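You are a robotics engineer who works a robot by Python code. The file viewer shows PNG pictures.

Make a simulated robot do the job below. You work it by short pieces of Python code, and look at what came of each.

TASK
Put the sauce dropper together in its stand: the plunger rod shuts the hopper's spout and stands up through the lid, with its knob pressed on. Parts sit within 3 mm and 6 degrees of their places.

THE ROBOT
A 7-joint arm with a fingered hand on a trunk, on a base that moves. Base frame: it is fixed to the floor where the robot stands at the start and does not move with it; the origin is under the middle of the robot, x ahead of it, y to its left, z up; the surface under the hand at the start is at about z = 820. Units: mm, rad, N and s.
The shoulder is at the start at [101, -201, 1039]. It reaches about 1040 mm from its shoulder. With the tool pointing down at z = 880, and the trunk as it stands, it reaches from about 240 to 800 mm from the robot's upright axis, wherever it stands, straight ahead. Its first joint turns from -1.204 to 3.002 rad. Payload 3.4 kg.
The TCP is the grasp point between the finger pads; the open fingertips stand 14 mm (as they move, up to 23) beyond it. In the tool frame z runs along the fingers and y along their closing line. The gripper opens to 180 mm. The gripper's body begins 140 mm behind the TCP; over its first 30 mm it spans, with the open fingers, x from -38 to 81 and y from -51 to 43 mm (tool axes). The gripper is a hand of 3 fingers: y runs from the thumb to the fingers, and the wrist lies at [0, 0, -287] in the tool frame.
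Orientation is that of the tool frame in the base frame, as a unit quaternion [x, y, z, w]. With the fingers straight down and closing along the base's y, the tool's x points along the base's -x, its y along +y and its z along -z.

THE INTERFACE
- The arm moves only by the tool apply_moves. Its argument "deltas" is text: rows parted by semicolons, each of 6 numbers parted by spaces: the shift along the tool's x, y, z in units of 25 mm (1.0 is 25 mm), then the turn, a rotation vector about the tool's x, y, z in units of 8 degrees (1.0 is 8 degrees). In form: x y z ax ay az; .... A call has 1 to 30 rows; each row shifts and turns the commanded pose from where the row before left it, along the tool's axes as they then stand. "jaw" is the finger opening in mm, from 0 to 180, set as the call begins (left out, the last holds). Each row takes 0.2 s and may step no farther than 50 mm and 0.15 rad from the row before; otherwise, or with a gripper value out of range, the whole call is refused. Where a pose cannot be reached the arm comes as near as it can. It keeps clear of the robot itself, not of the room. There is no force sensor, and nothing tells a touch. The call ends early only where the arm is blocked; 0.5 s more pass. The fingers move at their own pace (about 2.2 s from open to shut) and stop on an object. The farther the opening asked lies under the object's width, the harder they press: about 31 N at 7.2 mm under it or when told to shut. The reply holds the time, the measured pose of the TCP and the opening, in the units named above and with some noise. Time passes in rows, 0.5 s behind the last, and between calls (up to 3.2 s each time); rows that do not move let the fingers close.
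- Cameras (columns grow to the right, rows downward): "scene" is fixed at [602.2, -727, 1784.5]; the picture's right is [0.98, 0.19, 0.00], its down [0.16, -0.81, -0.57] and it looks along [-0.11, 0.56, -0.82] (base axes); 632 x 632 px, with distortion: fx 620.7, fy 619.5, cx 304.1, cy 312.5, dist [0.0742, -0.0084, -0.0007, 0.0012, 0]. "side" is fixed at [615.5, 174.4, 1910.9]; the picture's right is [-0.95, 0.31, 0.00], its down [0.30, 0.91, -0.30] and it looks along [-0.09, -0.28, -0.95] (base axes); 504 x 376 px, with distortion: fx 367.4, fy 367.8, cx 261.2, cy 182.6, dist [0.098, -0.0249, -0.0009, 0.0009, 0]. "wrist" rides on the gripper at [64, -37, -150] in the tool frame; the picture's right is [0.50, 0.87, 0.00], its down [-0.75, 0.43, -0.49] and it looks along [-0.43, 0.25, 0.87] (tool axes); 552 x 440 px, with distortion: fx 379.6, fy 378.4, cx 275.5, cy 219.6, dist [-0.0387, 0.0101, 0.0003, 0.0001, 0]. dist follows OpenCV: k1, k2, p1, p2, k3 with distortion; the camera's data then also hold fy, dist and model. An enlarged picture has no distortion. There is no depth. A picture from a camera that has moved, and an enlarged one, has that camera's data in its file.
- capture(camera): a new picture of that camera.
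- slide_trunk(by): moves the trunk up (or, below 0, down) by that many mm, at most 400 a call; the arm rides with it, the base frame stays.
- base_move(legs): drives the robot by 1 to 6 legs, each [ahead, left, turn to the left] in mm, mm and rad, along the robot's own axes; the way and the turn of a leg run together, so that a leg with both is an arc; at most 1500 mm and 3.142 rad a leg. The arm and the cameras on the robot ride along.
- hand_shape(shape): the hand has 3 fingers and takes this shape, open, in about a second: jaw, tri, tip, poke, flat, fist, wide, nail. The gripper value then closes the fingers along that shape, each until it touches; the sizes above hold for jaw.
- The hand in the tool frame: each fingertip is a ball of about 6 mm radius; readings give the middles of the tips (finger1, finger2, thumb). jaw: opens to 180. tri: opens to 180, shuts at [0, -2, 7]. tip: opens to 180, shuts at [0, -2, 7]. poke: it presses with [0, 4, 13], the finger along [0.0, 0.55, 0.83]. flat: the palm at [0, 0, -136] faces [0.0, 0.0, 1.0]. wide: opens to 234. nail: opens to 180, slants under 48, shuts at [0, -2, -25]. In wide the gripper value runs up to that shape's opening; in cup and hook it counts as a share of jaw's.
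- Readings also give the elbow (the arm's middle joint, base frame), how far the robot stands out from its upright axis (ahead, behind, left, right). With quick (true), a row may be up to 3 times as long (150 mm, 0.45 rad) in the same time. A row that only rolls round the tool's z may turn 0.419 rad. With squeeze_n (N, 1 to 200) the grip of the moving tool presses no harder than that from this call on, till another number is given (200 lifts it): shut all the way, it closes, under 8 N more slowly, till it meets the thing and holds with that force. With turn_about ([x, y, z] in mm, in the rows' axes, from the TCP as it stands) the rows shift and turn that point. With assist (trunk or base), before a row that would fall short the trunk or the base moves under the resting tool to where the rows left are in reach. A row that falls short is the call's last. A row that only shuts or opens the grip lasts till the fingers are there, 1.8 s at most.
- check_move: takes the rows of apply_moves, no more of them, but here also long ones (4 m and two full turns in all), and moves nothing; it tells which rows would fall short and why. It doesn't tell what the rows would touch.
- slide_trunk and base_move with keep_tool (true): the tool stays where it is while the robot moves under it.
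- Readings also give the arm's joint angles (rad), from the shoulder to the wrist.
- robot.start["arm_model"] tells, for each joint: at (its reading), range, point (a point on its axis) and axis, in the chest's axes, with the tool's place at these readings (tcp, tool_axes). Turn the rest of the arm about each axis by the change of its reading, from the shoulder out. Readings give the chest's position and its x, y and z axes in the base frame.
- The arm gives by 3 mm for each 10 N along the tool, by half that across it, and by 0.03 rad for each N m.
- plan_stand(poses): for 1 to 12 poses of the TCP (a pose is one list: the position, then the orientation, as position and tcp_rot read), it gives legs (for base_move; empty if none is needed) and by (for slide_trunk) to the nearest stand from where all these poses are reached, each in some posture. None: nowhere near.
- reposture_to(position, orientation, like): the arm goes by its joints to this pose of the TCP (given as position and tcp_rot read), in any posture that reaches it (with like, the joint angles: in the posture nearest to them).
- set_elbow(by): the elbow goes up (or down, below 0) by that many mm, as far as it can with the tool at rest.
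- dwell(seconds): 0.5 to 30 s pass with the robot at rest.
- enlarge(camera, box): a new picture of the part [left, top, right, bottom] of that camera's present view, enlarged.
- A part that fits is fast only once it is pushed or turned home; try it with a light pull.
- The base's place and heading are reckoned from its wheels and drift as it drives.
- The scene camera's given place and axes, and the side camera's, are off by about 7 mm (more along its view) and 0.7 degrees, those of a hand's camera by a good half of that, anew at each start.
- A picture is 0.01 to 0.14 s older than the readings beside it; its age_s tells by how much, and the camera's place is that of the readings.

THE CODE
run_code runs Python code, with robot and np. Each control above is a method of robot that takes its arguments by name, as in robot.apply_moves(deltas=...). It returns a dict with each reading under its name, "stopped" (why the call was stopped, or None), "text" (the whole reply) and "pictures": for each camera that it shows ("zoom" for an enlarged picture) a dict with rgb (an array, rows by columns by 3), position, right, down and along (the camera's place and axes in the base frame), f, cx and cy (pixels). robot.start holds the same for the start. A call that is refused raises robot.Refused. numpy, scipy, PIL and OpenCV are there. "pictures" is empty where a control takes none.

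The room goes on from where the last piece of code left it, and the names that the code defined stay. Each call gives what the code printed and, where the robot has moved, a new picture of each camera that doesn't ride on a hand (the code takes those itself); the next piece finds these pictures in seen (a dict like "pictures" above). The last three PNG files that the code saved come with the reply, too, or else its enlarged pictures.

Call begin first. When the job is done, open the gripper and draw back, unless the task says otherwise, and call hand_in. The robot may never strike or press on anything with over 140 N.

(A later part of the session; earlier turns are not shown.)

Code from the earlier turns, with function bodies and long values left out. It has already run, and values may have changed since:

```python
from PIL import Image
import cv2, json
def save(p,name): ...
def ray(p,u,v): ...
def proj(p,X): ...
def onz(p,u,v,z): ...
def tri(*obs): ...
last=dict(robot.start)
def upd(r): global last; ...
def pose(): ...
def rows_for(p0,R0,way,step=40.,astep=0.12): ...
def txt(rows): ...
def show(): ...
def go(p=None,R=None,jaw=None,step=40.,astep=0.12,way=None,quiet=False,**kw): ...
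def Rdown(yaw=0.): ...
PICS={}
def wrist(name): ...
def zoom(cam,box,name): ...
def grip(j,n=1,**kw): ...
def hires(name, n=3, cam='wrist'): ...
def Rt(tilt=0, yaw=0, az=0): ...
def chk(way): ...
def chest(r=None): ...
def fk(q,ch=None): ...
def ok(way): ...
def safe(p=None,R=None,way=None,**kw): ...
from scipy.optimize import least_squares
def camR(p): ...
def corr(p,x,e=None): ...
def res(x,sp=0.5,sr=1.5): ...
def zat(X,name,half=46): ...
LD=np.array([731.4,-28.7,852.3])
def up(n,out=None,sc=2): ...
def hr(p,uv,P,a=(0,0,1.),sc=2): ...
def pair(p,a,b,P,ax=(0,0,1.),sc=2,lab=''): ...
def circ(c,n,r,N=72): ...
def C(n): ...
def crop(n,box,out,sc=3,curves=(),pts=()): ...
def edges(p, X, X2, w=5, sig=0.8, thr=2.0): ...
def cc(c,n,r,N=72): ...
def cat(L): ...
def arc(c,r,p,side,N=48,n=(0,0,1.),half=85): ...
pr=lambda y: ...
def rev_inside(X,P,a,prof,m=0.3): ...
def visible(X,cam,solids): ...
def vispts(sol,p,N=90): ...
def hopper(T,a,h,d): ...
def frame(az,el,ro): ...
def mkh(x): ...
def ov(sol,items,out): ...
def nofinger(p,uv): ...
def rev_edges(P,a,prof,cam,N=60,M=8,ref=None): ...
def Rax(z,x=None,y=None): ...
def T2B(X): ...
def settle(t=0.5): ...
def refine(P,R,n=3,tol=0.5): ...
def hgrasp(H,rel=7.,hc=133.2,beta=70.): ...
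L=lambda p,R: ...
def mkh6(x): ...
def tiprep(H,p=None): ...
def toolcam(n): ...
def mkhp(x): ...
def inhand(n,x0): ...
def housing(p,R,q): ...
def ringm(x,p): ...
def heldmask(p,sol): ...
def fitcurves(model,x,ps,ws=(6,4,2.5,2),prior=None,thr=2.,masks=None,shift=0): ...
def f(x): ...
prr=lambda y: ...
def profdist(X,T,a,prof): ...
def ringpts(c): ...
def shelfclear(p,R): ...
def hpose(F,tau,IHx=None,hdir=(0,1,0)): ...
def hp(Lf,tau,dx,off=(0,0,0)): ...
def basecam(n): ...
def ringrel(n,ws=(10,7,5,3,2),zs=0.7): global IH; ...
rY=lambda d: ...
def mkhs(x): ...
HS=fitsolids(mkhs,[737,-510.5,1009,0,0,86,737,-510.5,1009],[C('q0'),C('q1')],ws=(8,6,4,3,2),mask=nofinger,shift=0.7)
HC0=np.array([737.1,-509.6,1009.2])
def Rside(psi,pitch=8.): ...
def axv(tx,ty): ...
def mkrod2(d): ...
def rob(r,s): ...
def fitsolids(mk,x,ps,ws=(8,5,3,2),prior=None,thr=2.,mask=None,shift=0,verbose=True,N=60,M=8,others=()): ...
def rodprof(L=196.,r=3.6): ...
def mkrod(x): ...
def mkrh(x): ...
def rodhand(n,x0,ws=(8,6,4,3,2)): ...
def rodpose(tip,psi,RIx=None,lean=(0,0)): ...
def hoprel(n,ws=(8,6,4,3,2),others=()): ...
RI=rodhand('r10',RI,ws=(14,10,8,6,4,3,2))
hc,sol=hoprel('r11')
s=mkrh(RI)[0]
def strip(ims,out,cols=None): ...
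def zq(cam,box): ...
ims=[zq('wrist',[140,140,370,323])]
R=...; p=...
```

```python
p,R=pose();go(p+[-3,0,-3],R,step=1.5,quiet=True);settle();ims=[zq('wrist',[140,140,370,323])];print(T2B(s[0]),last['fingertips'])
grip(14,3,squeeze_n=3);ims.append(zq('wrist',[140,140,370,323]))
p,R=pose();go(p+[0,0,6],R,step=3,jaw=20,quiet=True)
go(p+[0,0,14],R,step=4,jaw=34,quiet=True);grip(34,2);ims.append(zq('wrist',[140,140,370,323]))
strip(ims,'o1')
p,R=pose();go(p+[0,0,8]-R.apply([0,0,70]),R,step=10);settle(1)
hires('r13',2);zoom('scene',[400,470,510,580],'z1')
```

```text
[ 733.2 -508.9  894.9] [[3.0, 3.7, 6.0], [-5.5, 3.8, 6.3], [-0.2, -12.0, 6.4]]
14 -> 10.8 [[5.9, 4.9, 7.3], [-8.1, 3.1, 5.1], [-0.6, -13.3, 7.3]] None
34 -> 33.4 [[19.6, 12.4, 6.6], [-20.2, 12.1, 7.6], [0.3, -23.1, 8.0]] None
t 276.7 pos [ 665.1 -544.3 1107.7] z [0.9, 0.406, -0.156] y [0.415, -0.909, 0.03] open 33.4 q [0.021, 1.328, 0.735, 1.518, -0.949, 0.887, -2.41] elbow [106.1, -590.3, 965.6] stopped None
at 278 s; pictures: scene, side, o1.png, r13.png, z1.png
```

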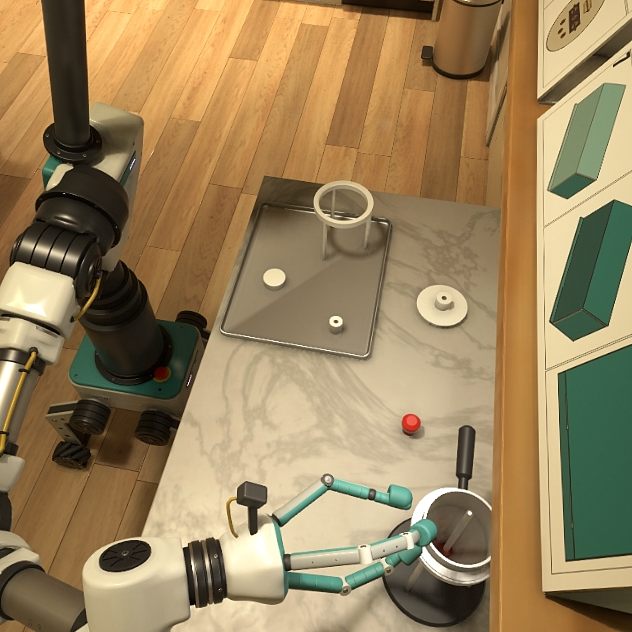

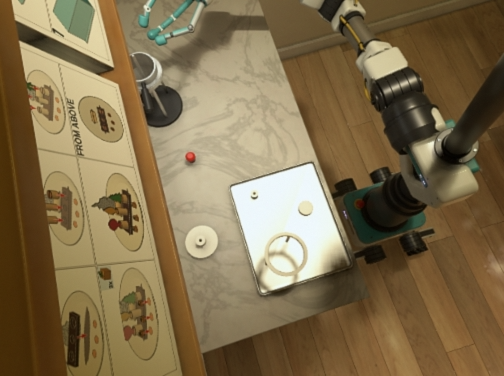

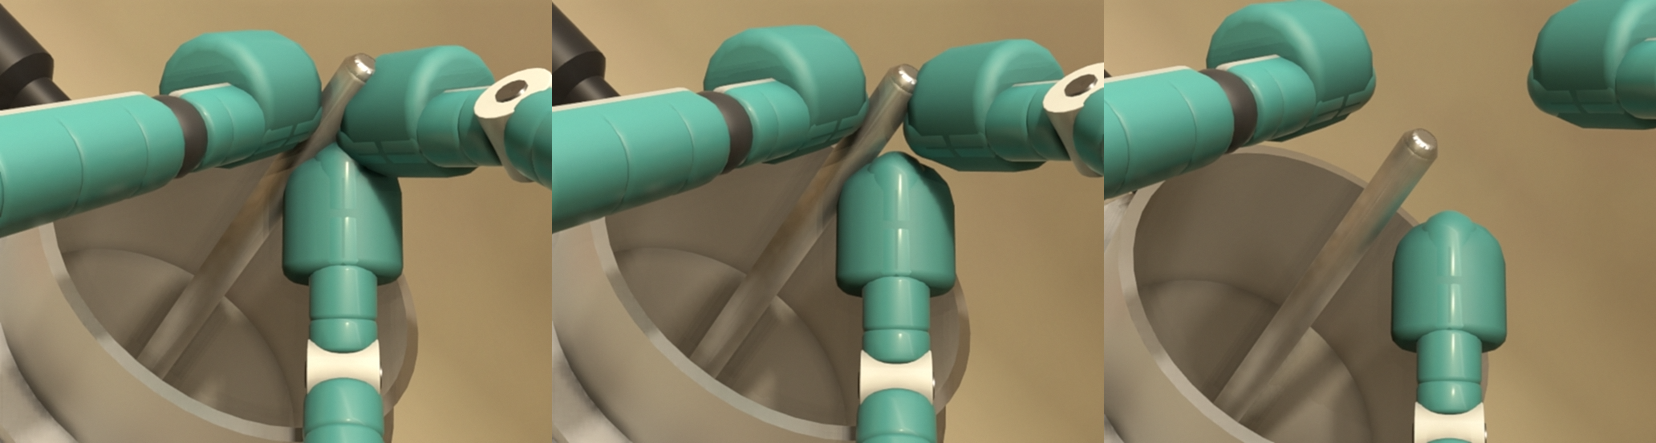

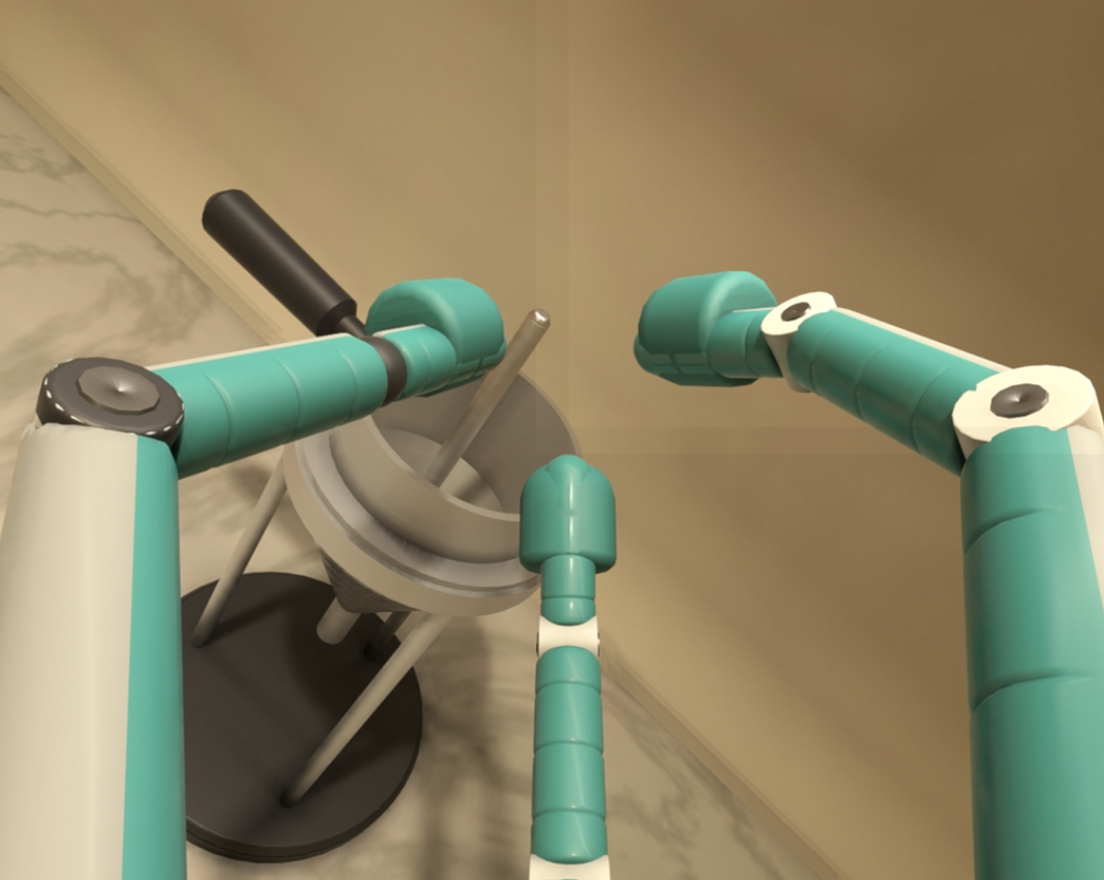

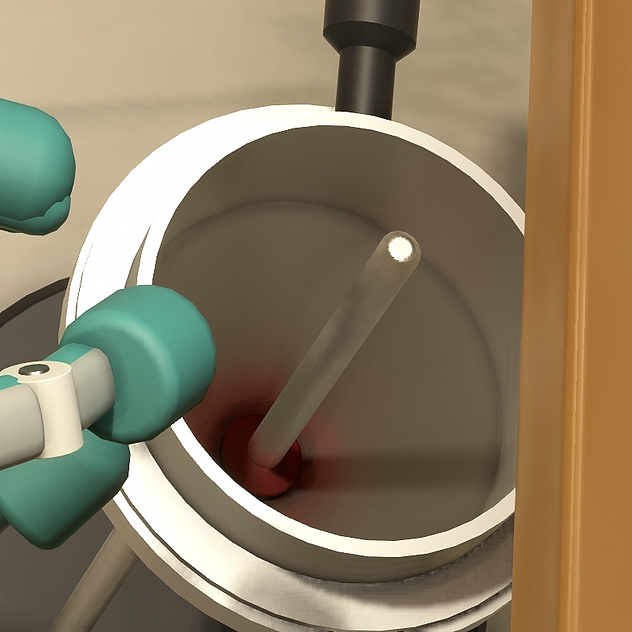

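```python
go(jaw=150);grip(150);settle();hires('v1',3)
safe([640,-480,1020],Rside(-8,0));settle(1);hires('v2',3)
safe(way=[([630,-560,1110],Rside(25,10)),([690,-590,1130],Rside(55,20))]);settle(1);hires('v3',3)
for n in('v1','v2','v3'):
    im=Image.fromarray(PICS[n]['rgb']);im.resize((1104,880)).save(n+'.png')
```

```text
t 279.3 pos [ 665.2 -544.3 1107.8] z [0.901, 0.406, -0.154] y [0.415, -0.909, 0.03] open 152.6 q [0.021, 1.328, 0.735, 1.518, -0.949, 0.887, -2.412] elbow [106.1, -590.3, 965.6] stopped None
150 -> 152.6 [[70.5, 39.7, 8.3], [-70.2, 41.5, 8.4], [-0.6, -81.1, 8.7]] None
t 282.4 pos [ 640.5 -480.5 1020.5] z [0.991, -0.134, 0.001] y [-0.134, -0.991, -0.004] open 152.6 q [-0.119, 1.016, 0.85, 2.276, -2.447, 0.726, -1.025] elbow [55.7, -551.1, 862.7] stopped None
CHECK: would fall short: row 4 (row 4: joint 7 at its end (1 is at the shoulder); short by 7.0 mm and 0.052 rad; no clear posture reaches the last pose from here; it does with the base 0.0 mm ahead and -100.0 to the left; it does with the tool turned by [0.122, -0.157, -0.175] rad about the base axes; with assist the robot looks for a place from which the rows are in reach)
Traceback (most recent call last):
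  File "code71", line 4, in <module>
    safe(way=[([630,-560,1110],Rside(25,10)),([690,-590,1130],Rside(55,20))]);settle(1);hires('v3',3)
    ~~~~^^^^^^^^^^^^^^^^^^^^^^^^^^^^^^^^^^^^^^^^^^^^^^^^^^^^^^^^^^^^^^^^^^^^^
  File "code14", line 28, in safe
    if not ok(way): raise RuntimeError('out of reach')
                    ^^^^^^^^^^^^^^^^^^^^^^^^^^^^^^^^^^
RuntimeError: out of reach
at 283 s; pictures: scene, side, v1.png, v2.png
```

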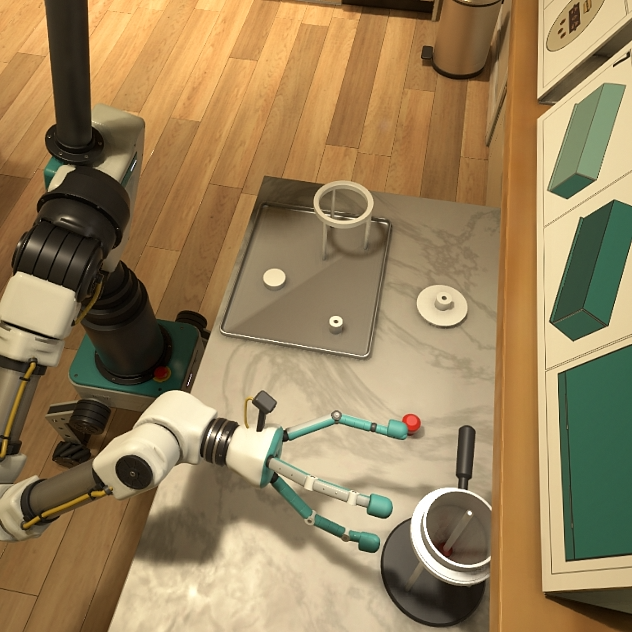

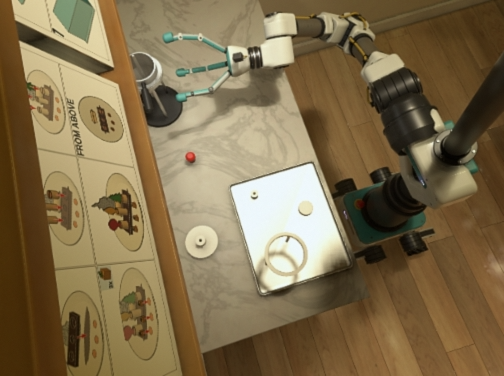

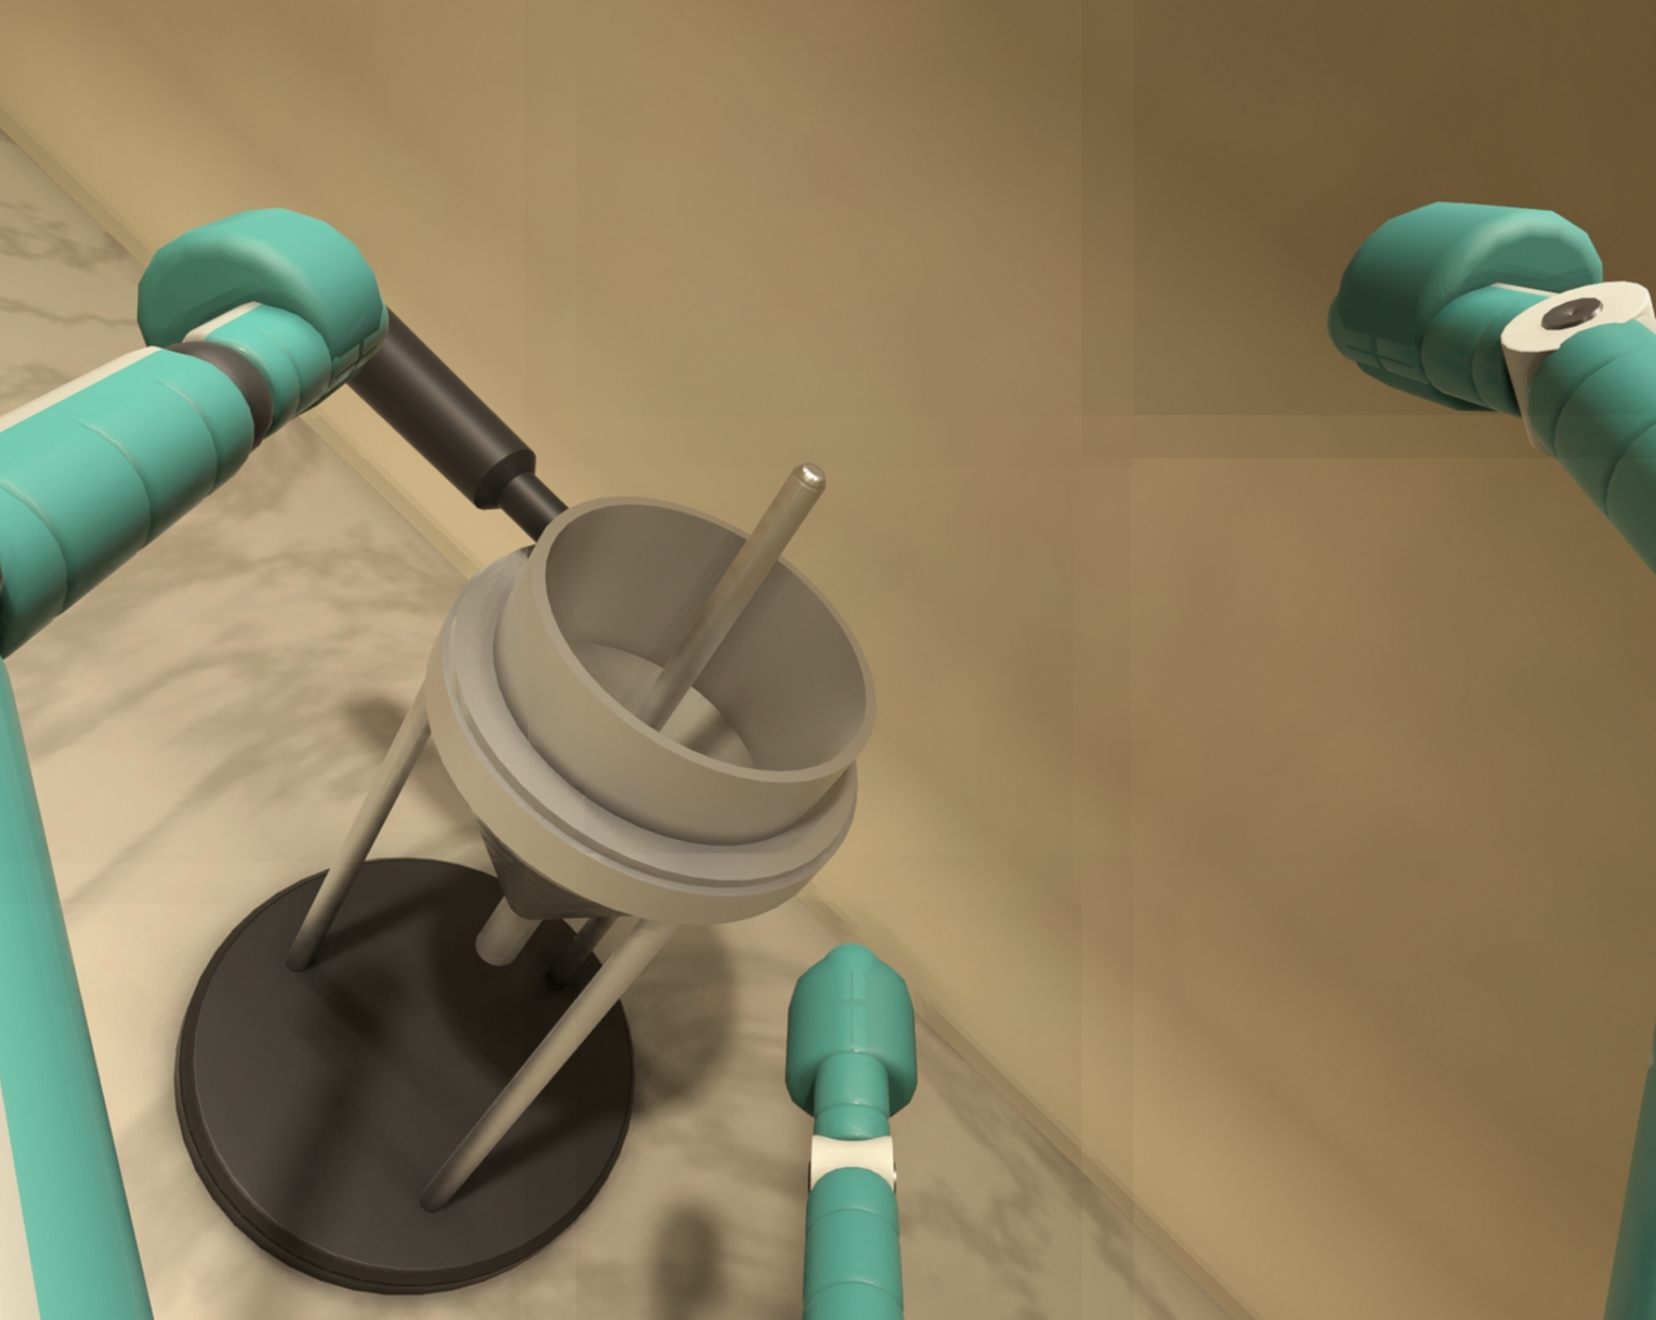

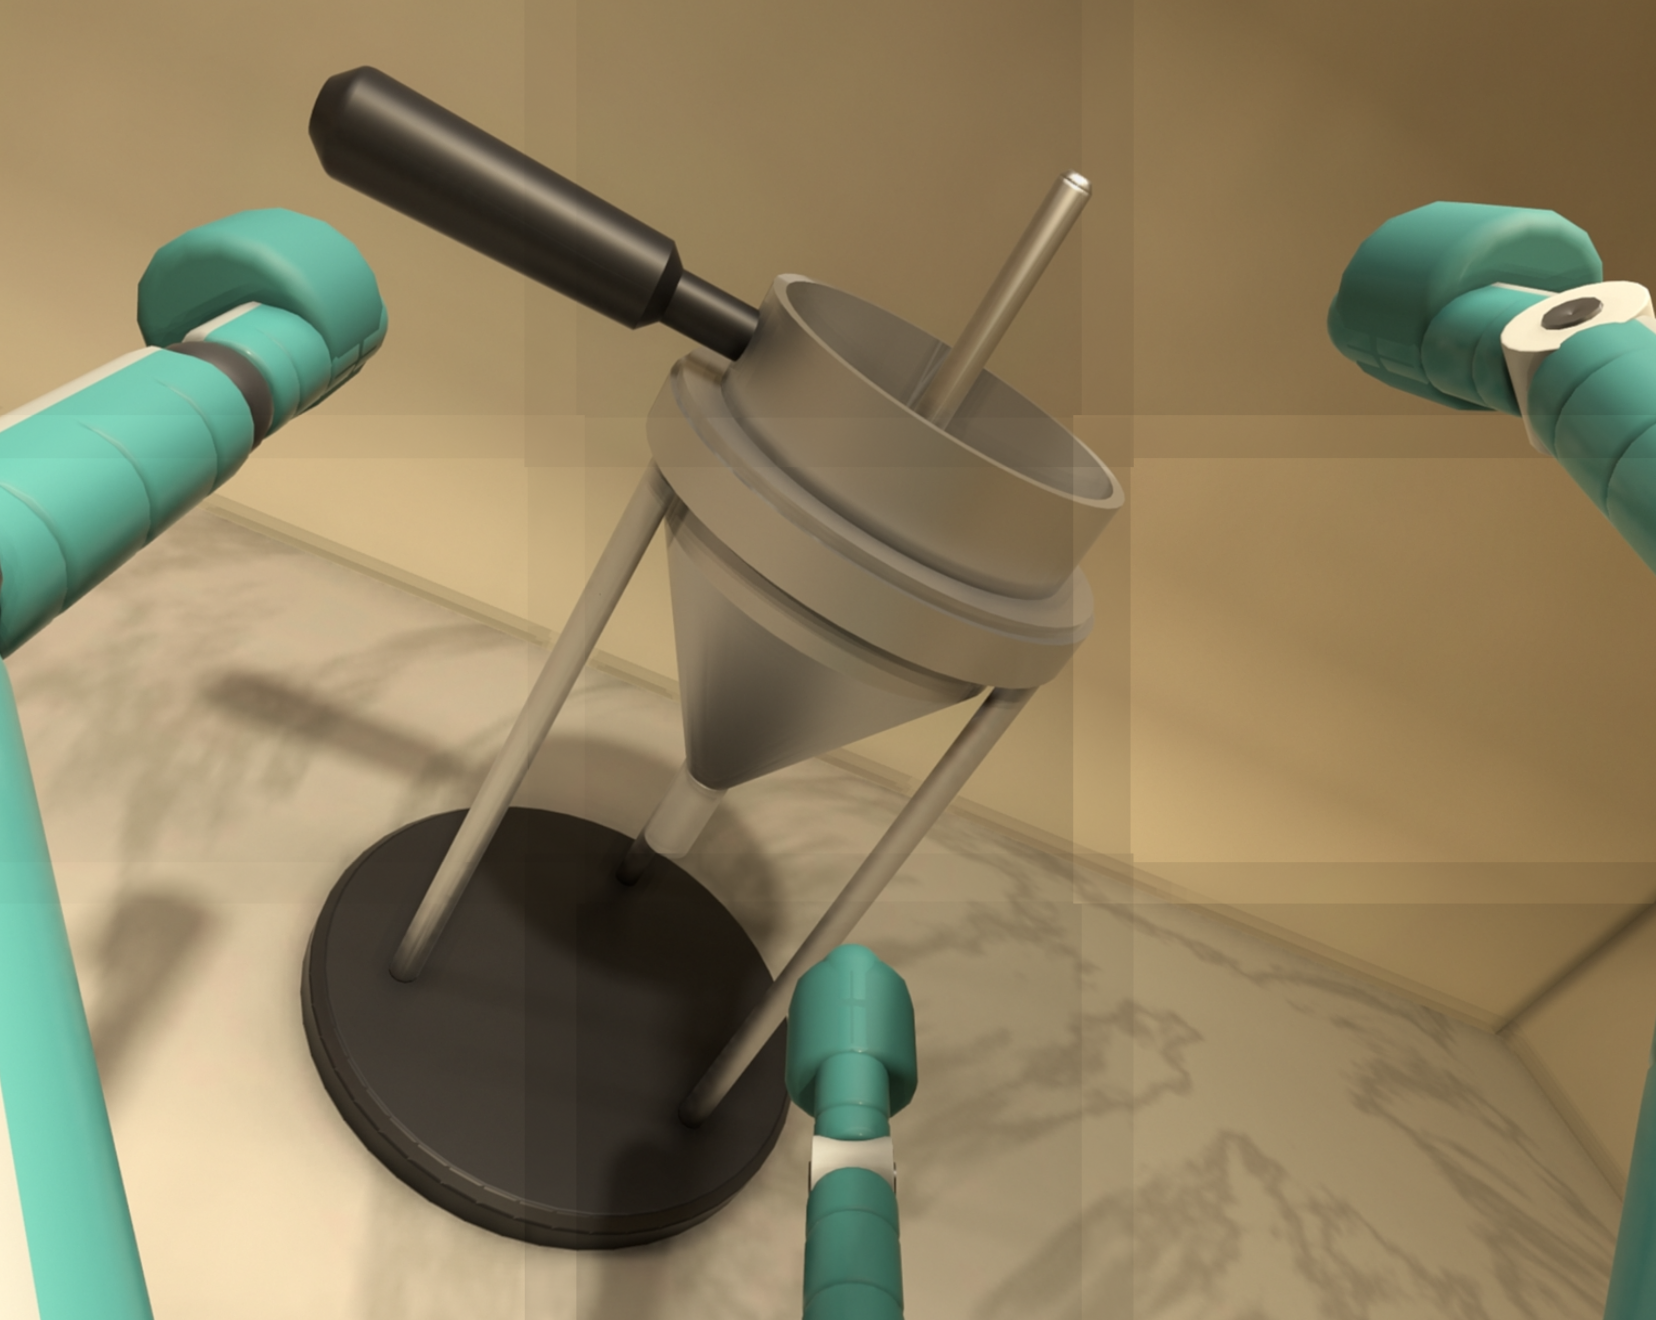

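```python
zoom('scene',[405,470,510,575],'v3')
def hopfit(p,x0,ws=(10,8,6,4,3,2),zs=None,mask=nofinger,others=()):
    def mk(x): return mkhs(np.r_[x[:3],0,0,HS[5],x[0]+0.3,x[1]-0.4,x[2]])
    x=fitsolids(mk,x0,[p],ws=ws,mask=mask,prior=(lambda y:(y[2:3]-x0[2])/zs*5) if zs else None,N=120,others=others);return x,mk(x)
def relcam(p,c):
    q=dict(p);q['position']=np.array(p['position'])-c+HC0;return q
rc={}
for n in('v1','v2'):
    p=basecam(n);c,_=hopfit(p,HC0,ws=(14,10,8,6,4,3,2));rc[n]=relcam(p,c)
def noshelf(p,uv):
    im=np.asarray(p['rgb']).astype(int);g=(im[...,0]>im[...,2]+90)&(im[...,0]>im[...,1]+40)|(im[...,1]>im[...,0]+8)
    g=cv2.dilate(g.astype(np.uint8),np.ones((9,9),np.uint8))>0
    u=np.clip(uv[:,0].round().astype(int),0,g.shape[1]-1);v=np.clip(uv[:,1].round().astype(int),0,g.shape[0]-1);return ~g[v,u]
p=C('v3');cS,sol=hopfit(p,np.array([746.5,-498,1009.2]),ws=(14,10,8,6,4,3,2),zs=.3,mask=noshelf);rc['v3']=relcam(p,cS)
ov(sol,[('v3',None,1)],'o1')
X,e=tri((rc['v1'],811,473),(rc['v2'],1078,179));print(X-HC0,e)
def mktop(x):
    a=np.array(x[:3])-(HC0+[0,0,-103]);a/=np.linalg.norm(a);return [(np.array(x[:3]),a,[(-50,x[3]),(-x[4],x[3]),(0,x[5])])]
ims=[]
for n in rc:
    c=proj(rc[n],X)[0];print(n,c)
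    im=rc[n]['rgb'];x0_,y0_=int(c[0])-50,int(c[1])-40;ims.append(cv2.resize(np.ascontiguousarray(im[y0_:y0_+100,x0_:x0_+100]),None,fx=5,fy=5,interpolation=cv2.INTER_CUBIC));print(x0_,y0_)
strip(ims,'o2')
```

```text
fit [737.08, -511.13, 1007.68] shifts [-0.  0.] med 0.25 n 737
fit [737.27, -510.44, 1008.24] shifts [-0.  0.] med 0.5 n 767
fit [746.89, -498.49, 1009.2] shifts [ 0. -0.] med 0.23 n 465
[-1.4  1.5 76.2] [0.025688535125818424, 0.02568853512558199]
v1 [811.  473.1]
760 433
v2 [1078.   178.9]
1027 138
v3 [388.6 259.7]
338 219
at 283 s; pictures: v3.png, o1.png, o2.png
```

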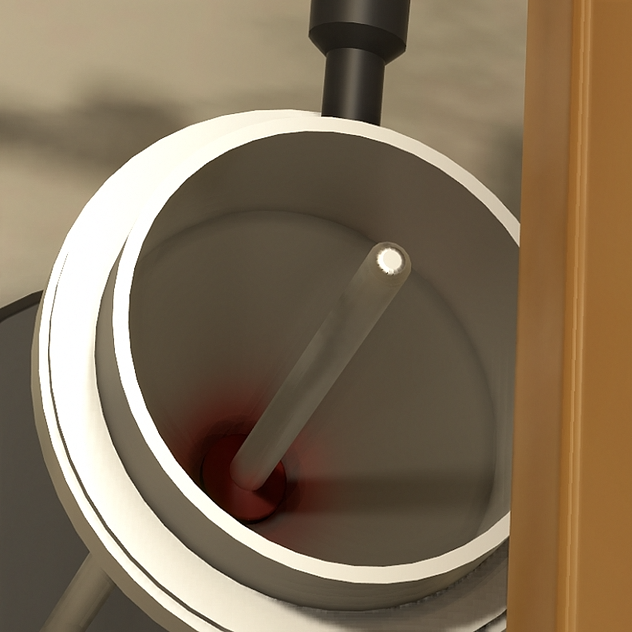

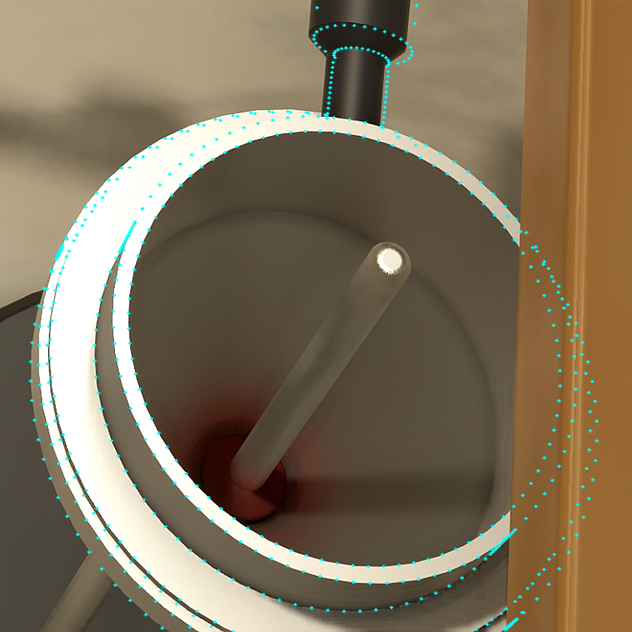

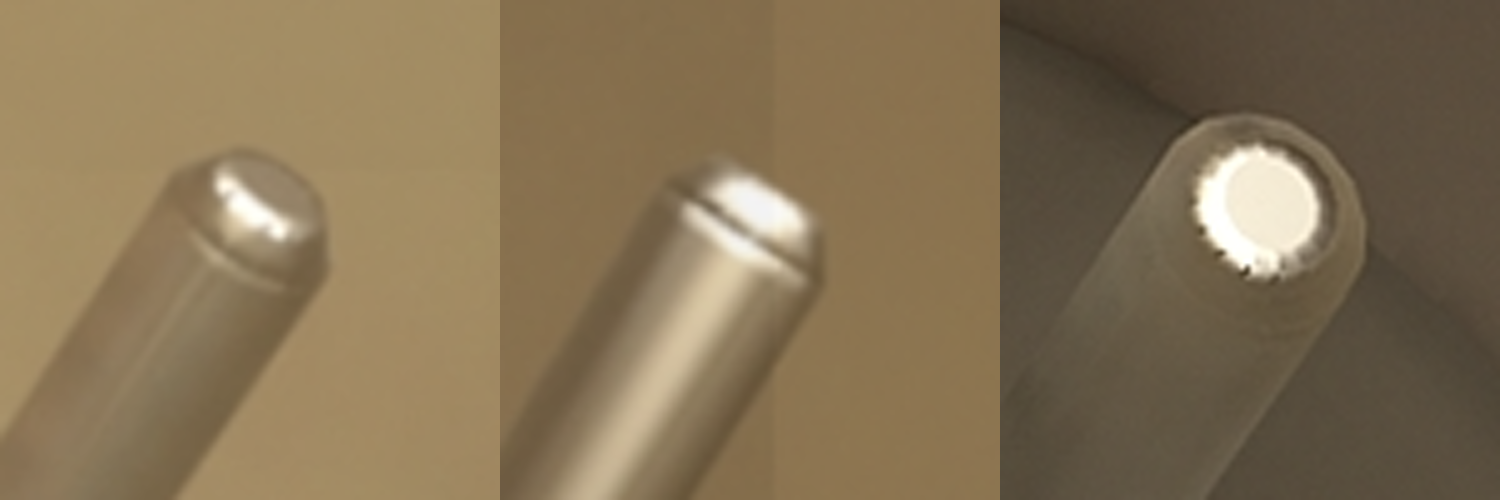

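```python
X,e=tri((rc['v1'],812.8,470),(rc['v2'],1080.2,176),(rc['v3'],391.8,259.2));TOPREL=X-HC0;print(TOPREL,e)
LDn=np.array([727.3,-37,853.])
def tips_on(R,r): return np.array([R.apply([r*np.cos(np.radians(a)),r*np.sin(np.radians(a)),7]) for a in(30,150,270)])
for th in (20,22,24,26):
    p=HC0+TOPREL+[0,0,3+33-6+7];R=Rt(th,-30);print(th,'shelf clr',round(shelfclear(p,R),1),tips_on(R,17.5).round(1).tolist())
for yaw in (-30,90,210): print(yaw,np.argmax(tips_on(Rt(23,yaw),17.5)[:,0]),Rt(23,yaw).apply([64,-37,-150]))
w=[([600,-450,1120],Rside(10,30)),([600,-400,1120],Rt(25,150)),([620,-300,1050],Rt(23,90))]
print(ok(w),ok(w+[(LDn+[-40,0,100],Rt(23,90))]))
```

```text
[-1.1  1.4 76.8] [0.17868539628633764, 0.17164388165549996, 0.10530497109828912]
20 shelf clr 0.6 [[-5.8, 15.2, -9.6], [18.8, -0.0, -0.6], [-5.8, -15.2, -9.6]]
22 shelf clr 9.0 [[-5.5, 15.2, -9.8], [18.8, -0.0, 0.1], [-5.5, -15.2, -9.8]]
24 shelf clr 17.4 [[-5.1, 15.2, -10.0], [18.8, -0.0, 0.7], [-5.1, -15.2, -10.0]]
26 shelf clr 25.8 [[-4.8, 15.2, -10.1], [18.8, 0.0, 1.4], [-4.8, -15.2, -10.1]]
-30 1 [-126.7   -0.   109.2]
90 2 [-24.6 -64.  152.5]
210 0 [-24.6  64.  152.5]
True True
at 283 s; pictures: scene, side
```

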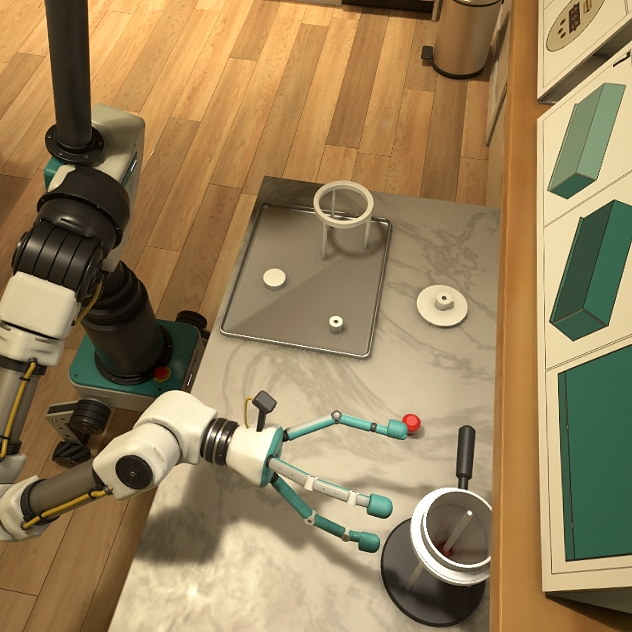

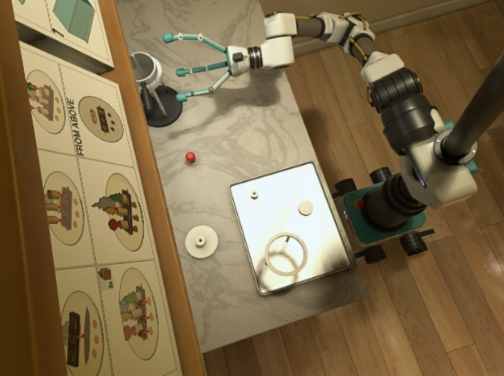

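```python
Rl=Rt(23,90+50,50)
w=[([600,-450,1120],Rside(10,30)),([600,-380,1120],Rt(25,150,20)),([620,-220,1020],Rl),(LDn-Rl.apply([0,0,110]),Rl)]
print(ok(w+[(LDn,Rl)]))
safe(way=w,jaw=110);settle(1);hires('l2',3)
```

```text
True
t 288.8 pos [703.3 -68.9 953.6] z [0.248, 0.295, -0.923] y [-0.598, -0.703, -0.386] open 110.0 q [-0.686, 2.522, 1.094, 1.477, -1.025, 1.141, -0.159] elbow [384.0, -416.0, 1216.2] stopped None
at 290 s; pictures: scene, side, l2.png
```

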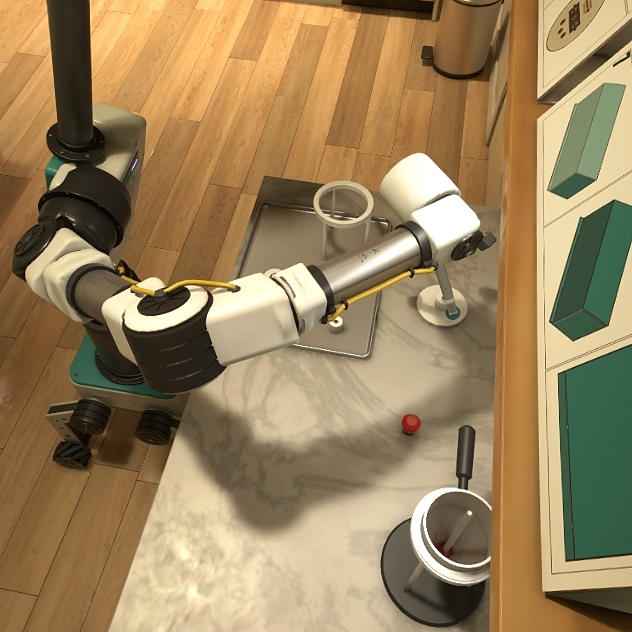

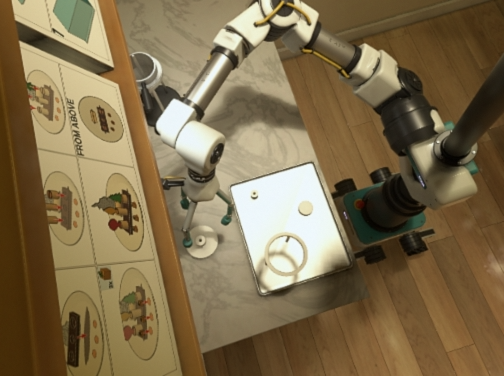

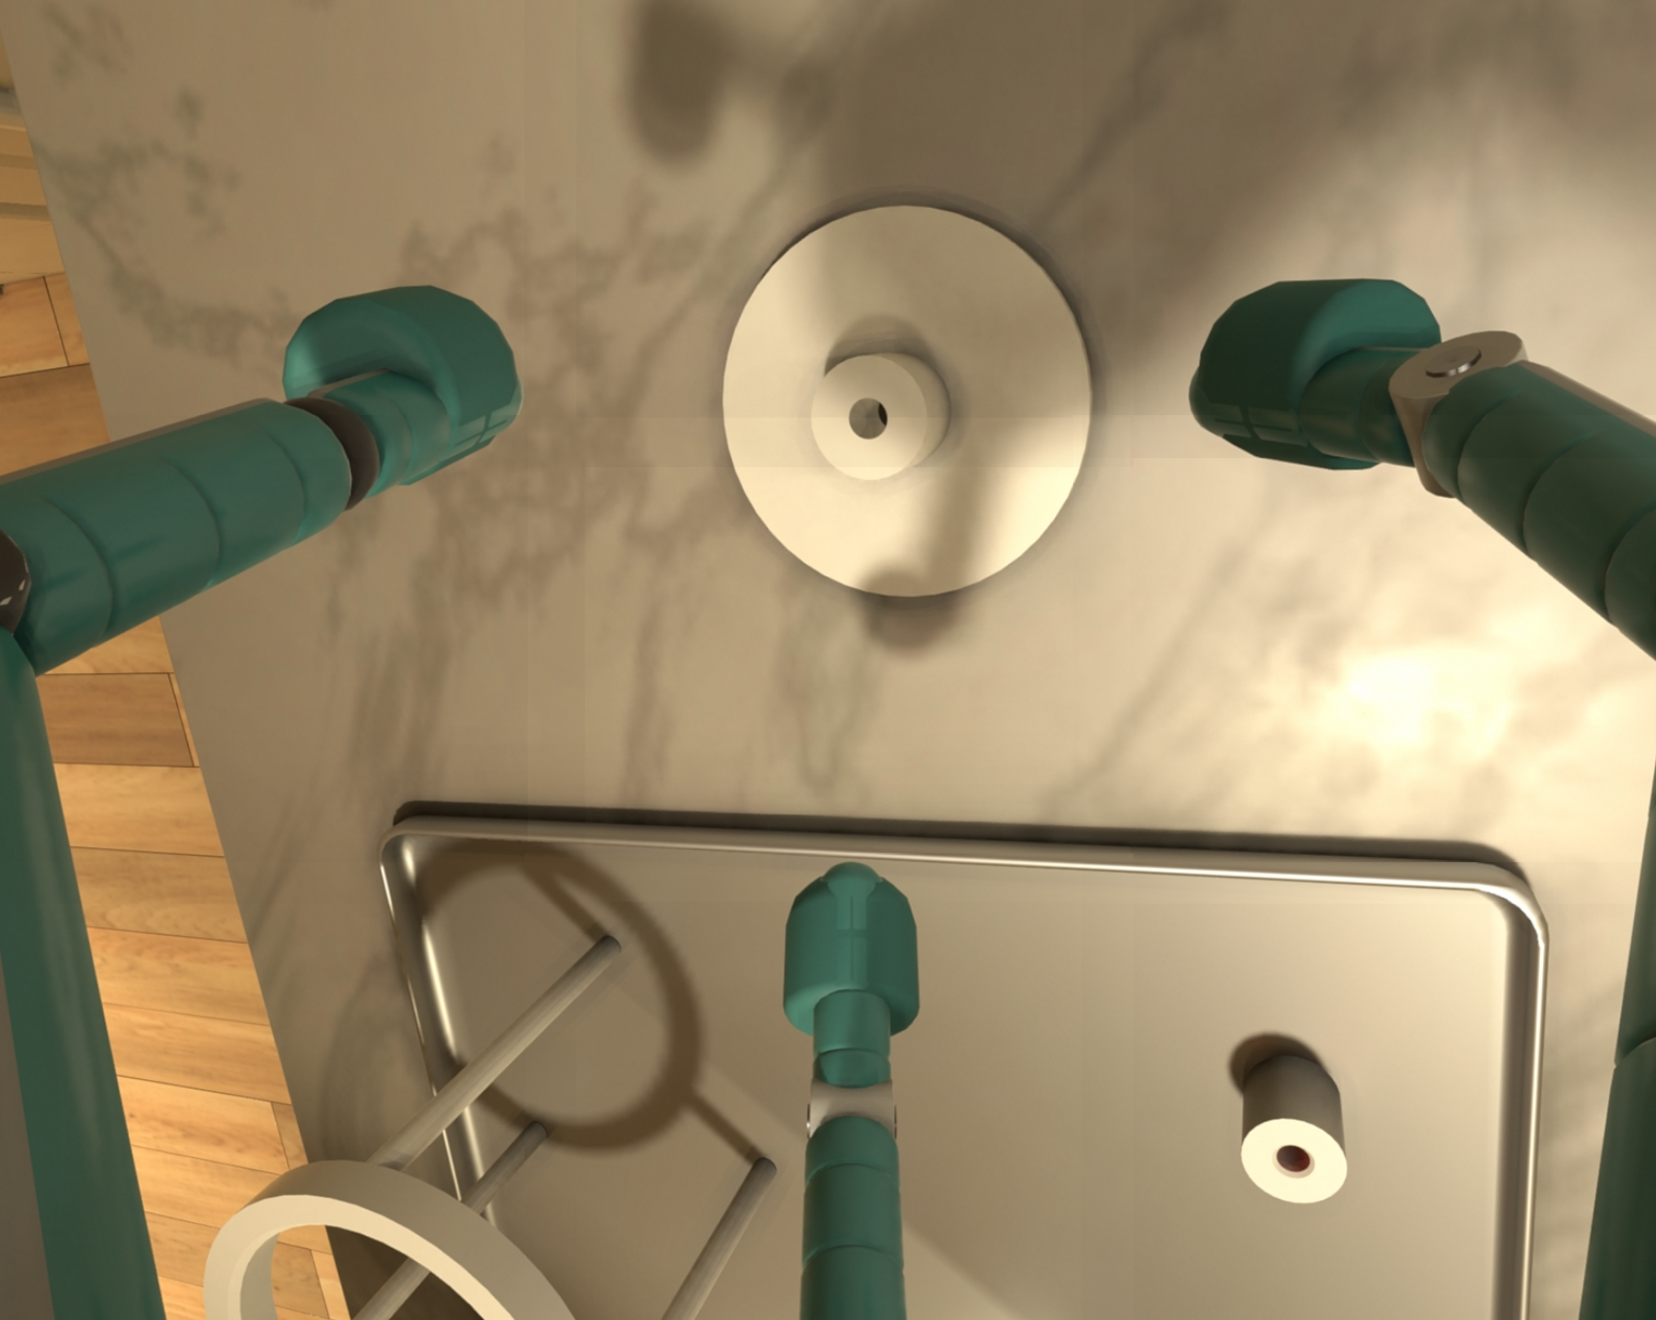

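```python
LDIM=[47,14.05,22,4.4,4.5]
def lidsol(P,a,d=None):
    Rp,rb,hb_,tp,rh=LDIM if d is None else d
    return [(np.array(P),a,[(-hb_-tp,Rp),(-hb_,Rp),(-hb_,rb),(0,rb)]),(np.array(P),a,[(0,rh),(0.01,0)])]
zup=np.array([0,0,1.])
xl=fitsolids(lambda x:lidsol(x[:3],zup,x[3:]),np.r_[LD+[0,0,.8],LDIM],[C(n) for n in('l1','c2','c1','s2','c5')],ws=(20,12,8,6,4,3,2),mask=nofinger,shift=.7,N=90)
LDIM=list(xl[3:])
x0=onz(basecam('l2'),868,417,853)
LP=fitsolids(lambda x:lidsol(x,zup),x0,[basecam('l2')],ws=(8,6,4,3,2),mask=nofinger,N=120)
def lidgrasp(LP,R,hth=1.5,r=18.2):
    t=tips_on(R,r);f=np.array([np.cos(np.radians(50)),np.sin(np.radians(50)),0])
    c=least_squares(lambda c:np.linalg.norm(t[:,:2]-c[:2],axis=1)-c[2],[0,0,17]).x
    return np.array([LP[0]-c[0],LP[1]-c[1],LP[2]-hth-t[2,2]])
PL=lidgrasp(LP,Rl);print(PL,PL+tips_on(Rl,18.2),PL+tips_on(Rl,26))
safe(PL+[0,0,35],Rl,jaw=42,step=15);refine(PL+[0,0,35],Rl,1);hires('l3',3)
LP2=fitsolids(lambda x:lidsol(x,zup),LP,[basecam('l3')],ws=(12,8,6,4,3,2),mask=nofinger,N=120)
def ovc(p,sol,box,out,sc=1):
    x0,y0,x1,y1=box;im=cv2.resize(np.ascontiguousarray(p['rgb'][y0:y1,x0:x1]),None,fx=sc,fy=sc,interpolation=cv2.INTER_CUBIC)
    for u in (proj(p,vispts(sol,p))-[x0,y0]+.5)*sc-.5:
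        if np.all(np.abs(u)<5000): cv2.circle(im,(int(u[0]*16),int(u[1]*16)),16,(0,255,255),-1,cv2.LINE_AA,4)
    Image.fromarray(im).save(out+'.png')
ovc(basecam('l3'),lidsol(LP2,zup),[450,150,1350,900],'l3')
```

```text
fit [731.36, -28.08, 853.52, 47.01, 13.98, 22.02, 4.07, 4.49] shifts [ 3.3  0.9 -0.8 -0.2 -0.  -0.2 -0.8 -0.1 -1.   1.3] med 0.04 n 1581
fit [724.8, -39.79, 852.18] shifts [-0.  0.] med 0.25 n 405
[723.5 -41.3 850. ] [[732.  -55.8 840. ]
 [707.8 -35.5 840. ]
 [736.  -26.4 850.7]] [[734.8 -62.8 838.5]
 [700.3 -33.9 838.5]
 [740.7 -20.9 853.7]]
t 291.5 pos [723.7 -45.1 885.8] z [0.254, 0.295, -0.921] y [-0.594, -0.704, -0.39] open 40.7 q [-0.855, 2.562, 1.176, 1.449, -1.159, 1.082, -0.105] elbow [416.8, -399.4, 1173.8] stopped None
err [0.2 1.  1.1] ang 0.31
fit [725.2, -39.73, 852.54] shifts [-0.  0.] med 0.26 n 332
at 293 s; pictures: scene, side, l3.png
```

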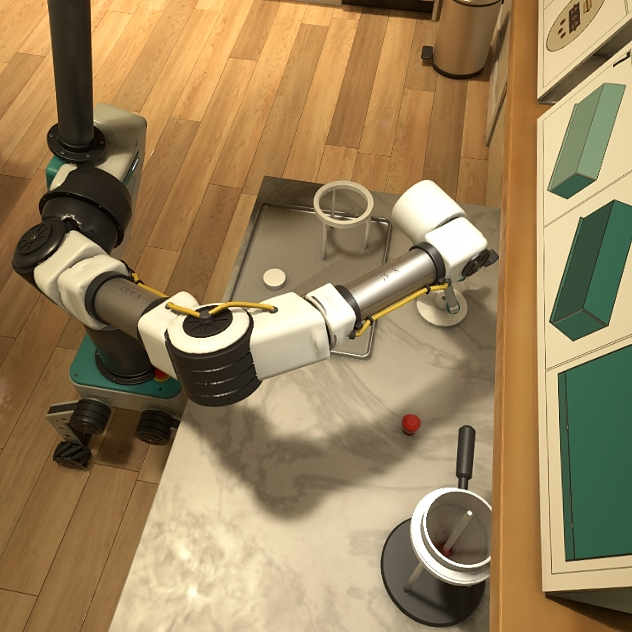

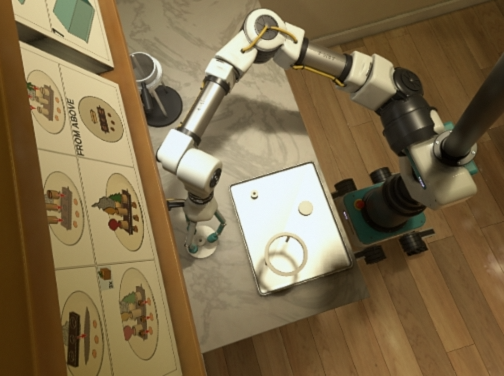

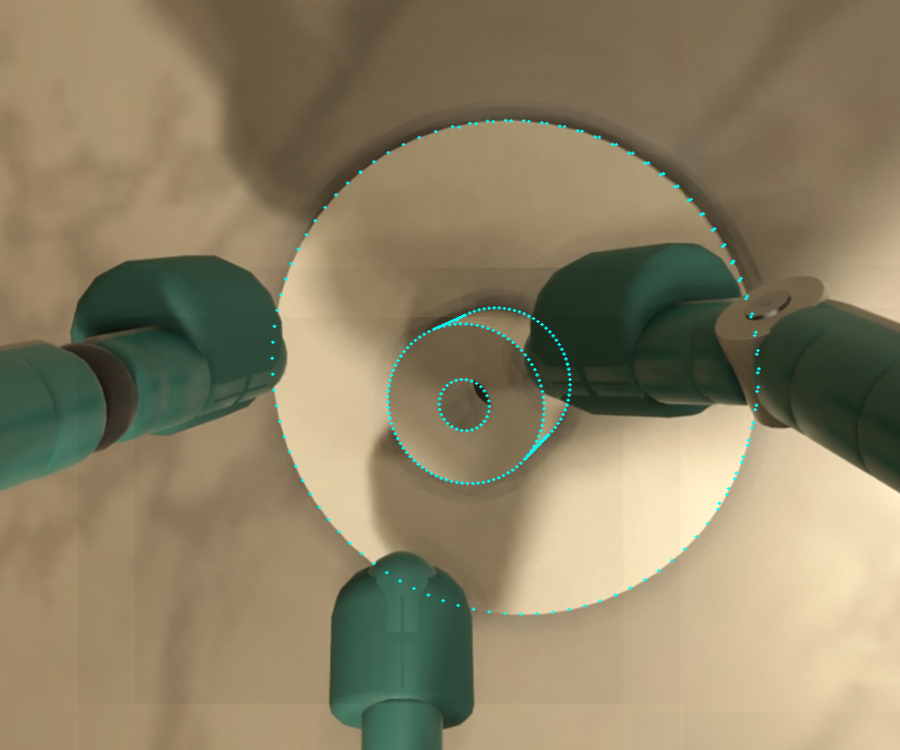

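```python
PL=lidgrasp(LP2,Rl,hth=0.8)
safe(PL+[0,0,8],Rl,step=7);refine(PL+[0,0,8],Rl,1)
safe(PL,Rl,step=3);settle();print(PL,[T2B(f) for f in last['fingertips']])
ims=[zq('wrist',[180,80,400,255])]
grip(32,2);grip(0,6,squeeze_n=6);print([T2B(f) for f in last['fingertips']]);ims.append(zq('wrist',[180,80,400,255]))
p,R=pose();go(p+[0,0,15],R,step=3);settle(1);print(last['fingertips']);ims.append(zq('wrist',[180,80,400,255]))
strip(ims,'o1')
hires('l4',3)
def mklh(x):
    a=np.array([np.tan(np.radians(x[3])),np.tan(np.radians(x[4])),-1]);return lidsol(x[:3],a/np.linalg.norm(a))
a0=Rl.inv().apply(zup);LI0=np.r_[Rl.inv().apply(LP2-PL),np.degrees(np.arctan(a0[:2]/-a0[2]))];print(LI0)
def lidhand(n,x0,ws=(14,10,8,6,4,3,2)):
    x=fitsolids(mklh,x0,[toolcam(n)],ws=ws,mask=nofinger,N=150)
    P,R=PICS[n]['tcp'];s=mklh(x)[0];a=R.apply(s[1]);print('boss top',P+R.apply(s[0]),'lean x %.2f y %.2f'%(np.degrees(a[0]),np.degrees(a[1])),'tips h',[round(float((np.array(f)-s[0])@s[1]),1) for f in last['fingertips']])
    return x
LI=lidhand('l4',LI0);ovc(toolcam('l4'),mklh(LI),[450,150,1350,900],'l4')
```

```text
t 294.6 pos [722.9 -39.7 858.5] z [0.248, 0.3, -0.921] y [-0.589, -0.708, -0.389] open 40.7 q [-0.901, 2.559, 1.192, 1.466, -1.201, 1.056, -0.093] elbow [425.6, -399.8, 1155.1] stopped None
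err [0.7 0.8 0.1] ang 0.23
t 297.2 pos [724.5 -43.  851.2] z [0.251, 0.298, -0.921] y [-0.595, -0.703, -0.39] open 40.5 q [-0.906, 2.555, 1.183, 1.468, -1.206, 1.044, -0.087] elbow [421.8, -398.7, 1154.3] stopped None
[723.9 -41.2 851.1] [array([736.3, -66. , 838.9]), array([699.4, -34.9, 839.1]), array([742.7, -22.1, 855. ])]
32 -> 27.8 [[17.2, 10.1, 7.1], [-16.8, 9.6, 6.7], [0.7, -21.1, 7.1]] None
0 -> 27.8 [[16.6, 9.1, 6.4], [-15.9, 8.9, 7.4], [0.2, -19.6, 7.5]] None
[array([733.4, -58.4, 841.7]), array([708.9, -37. , 840.8]), array([738.2, -27.3, 851.8])]
t 301.8 pos [722.7 -43.  867.3] z [0.252, 0.3, -0.92] y [-0.593, -0.703, -0.392] open 28.0 q [-0.883, 2.553, 1.187, 1.466, -1.189, 1.063, -0.091] elbow [419.9, -401.4, 1160.3] stopped None
[[15.7, 9.6, 6.8], [-15.9, 8.9, 7.4], [0.2, -19.6, 7.5]]
[  0.   -2.4  -0.6  -0.  -23. ]
fit [-0.35, -2.45, 0.07, 0.6, -21.0] shifts [-0.  0.] med 0.25 n 361
boss top [724.  -41.1 867.8] lean x -0.73 y -2.04 tips h [-10.4, -11.1, -0.8]
at 303 s; pictures: scene, side, o1.png, l4.png
```

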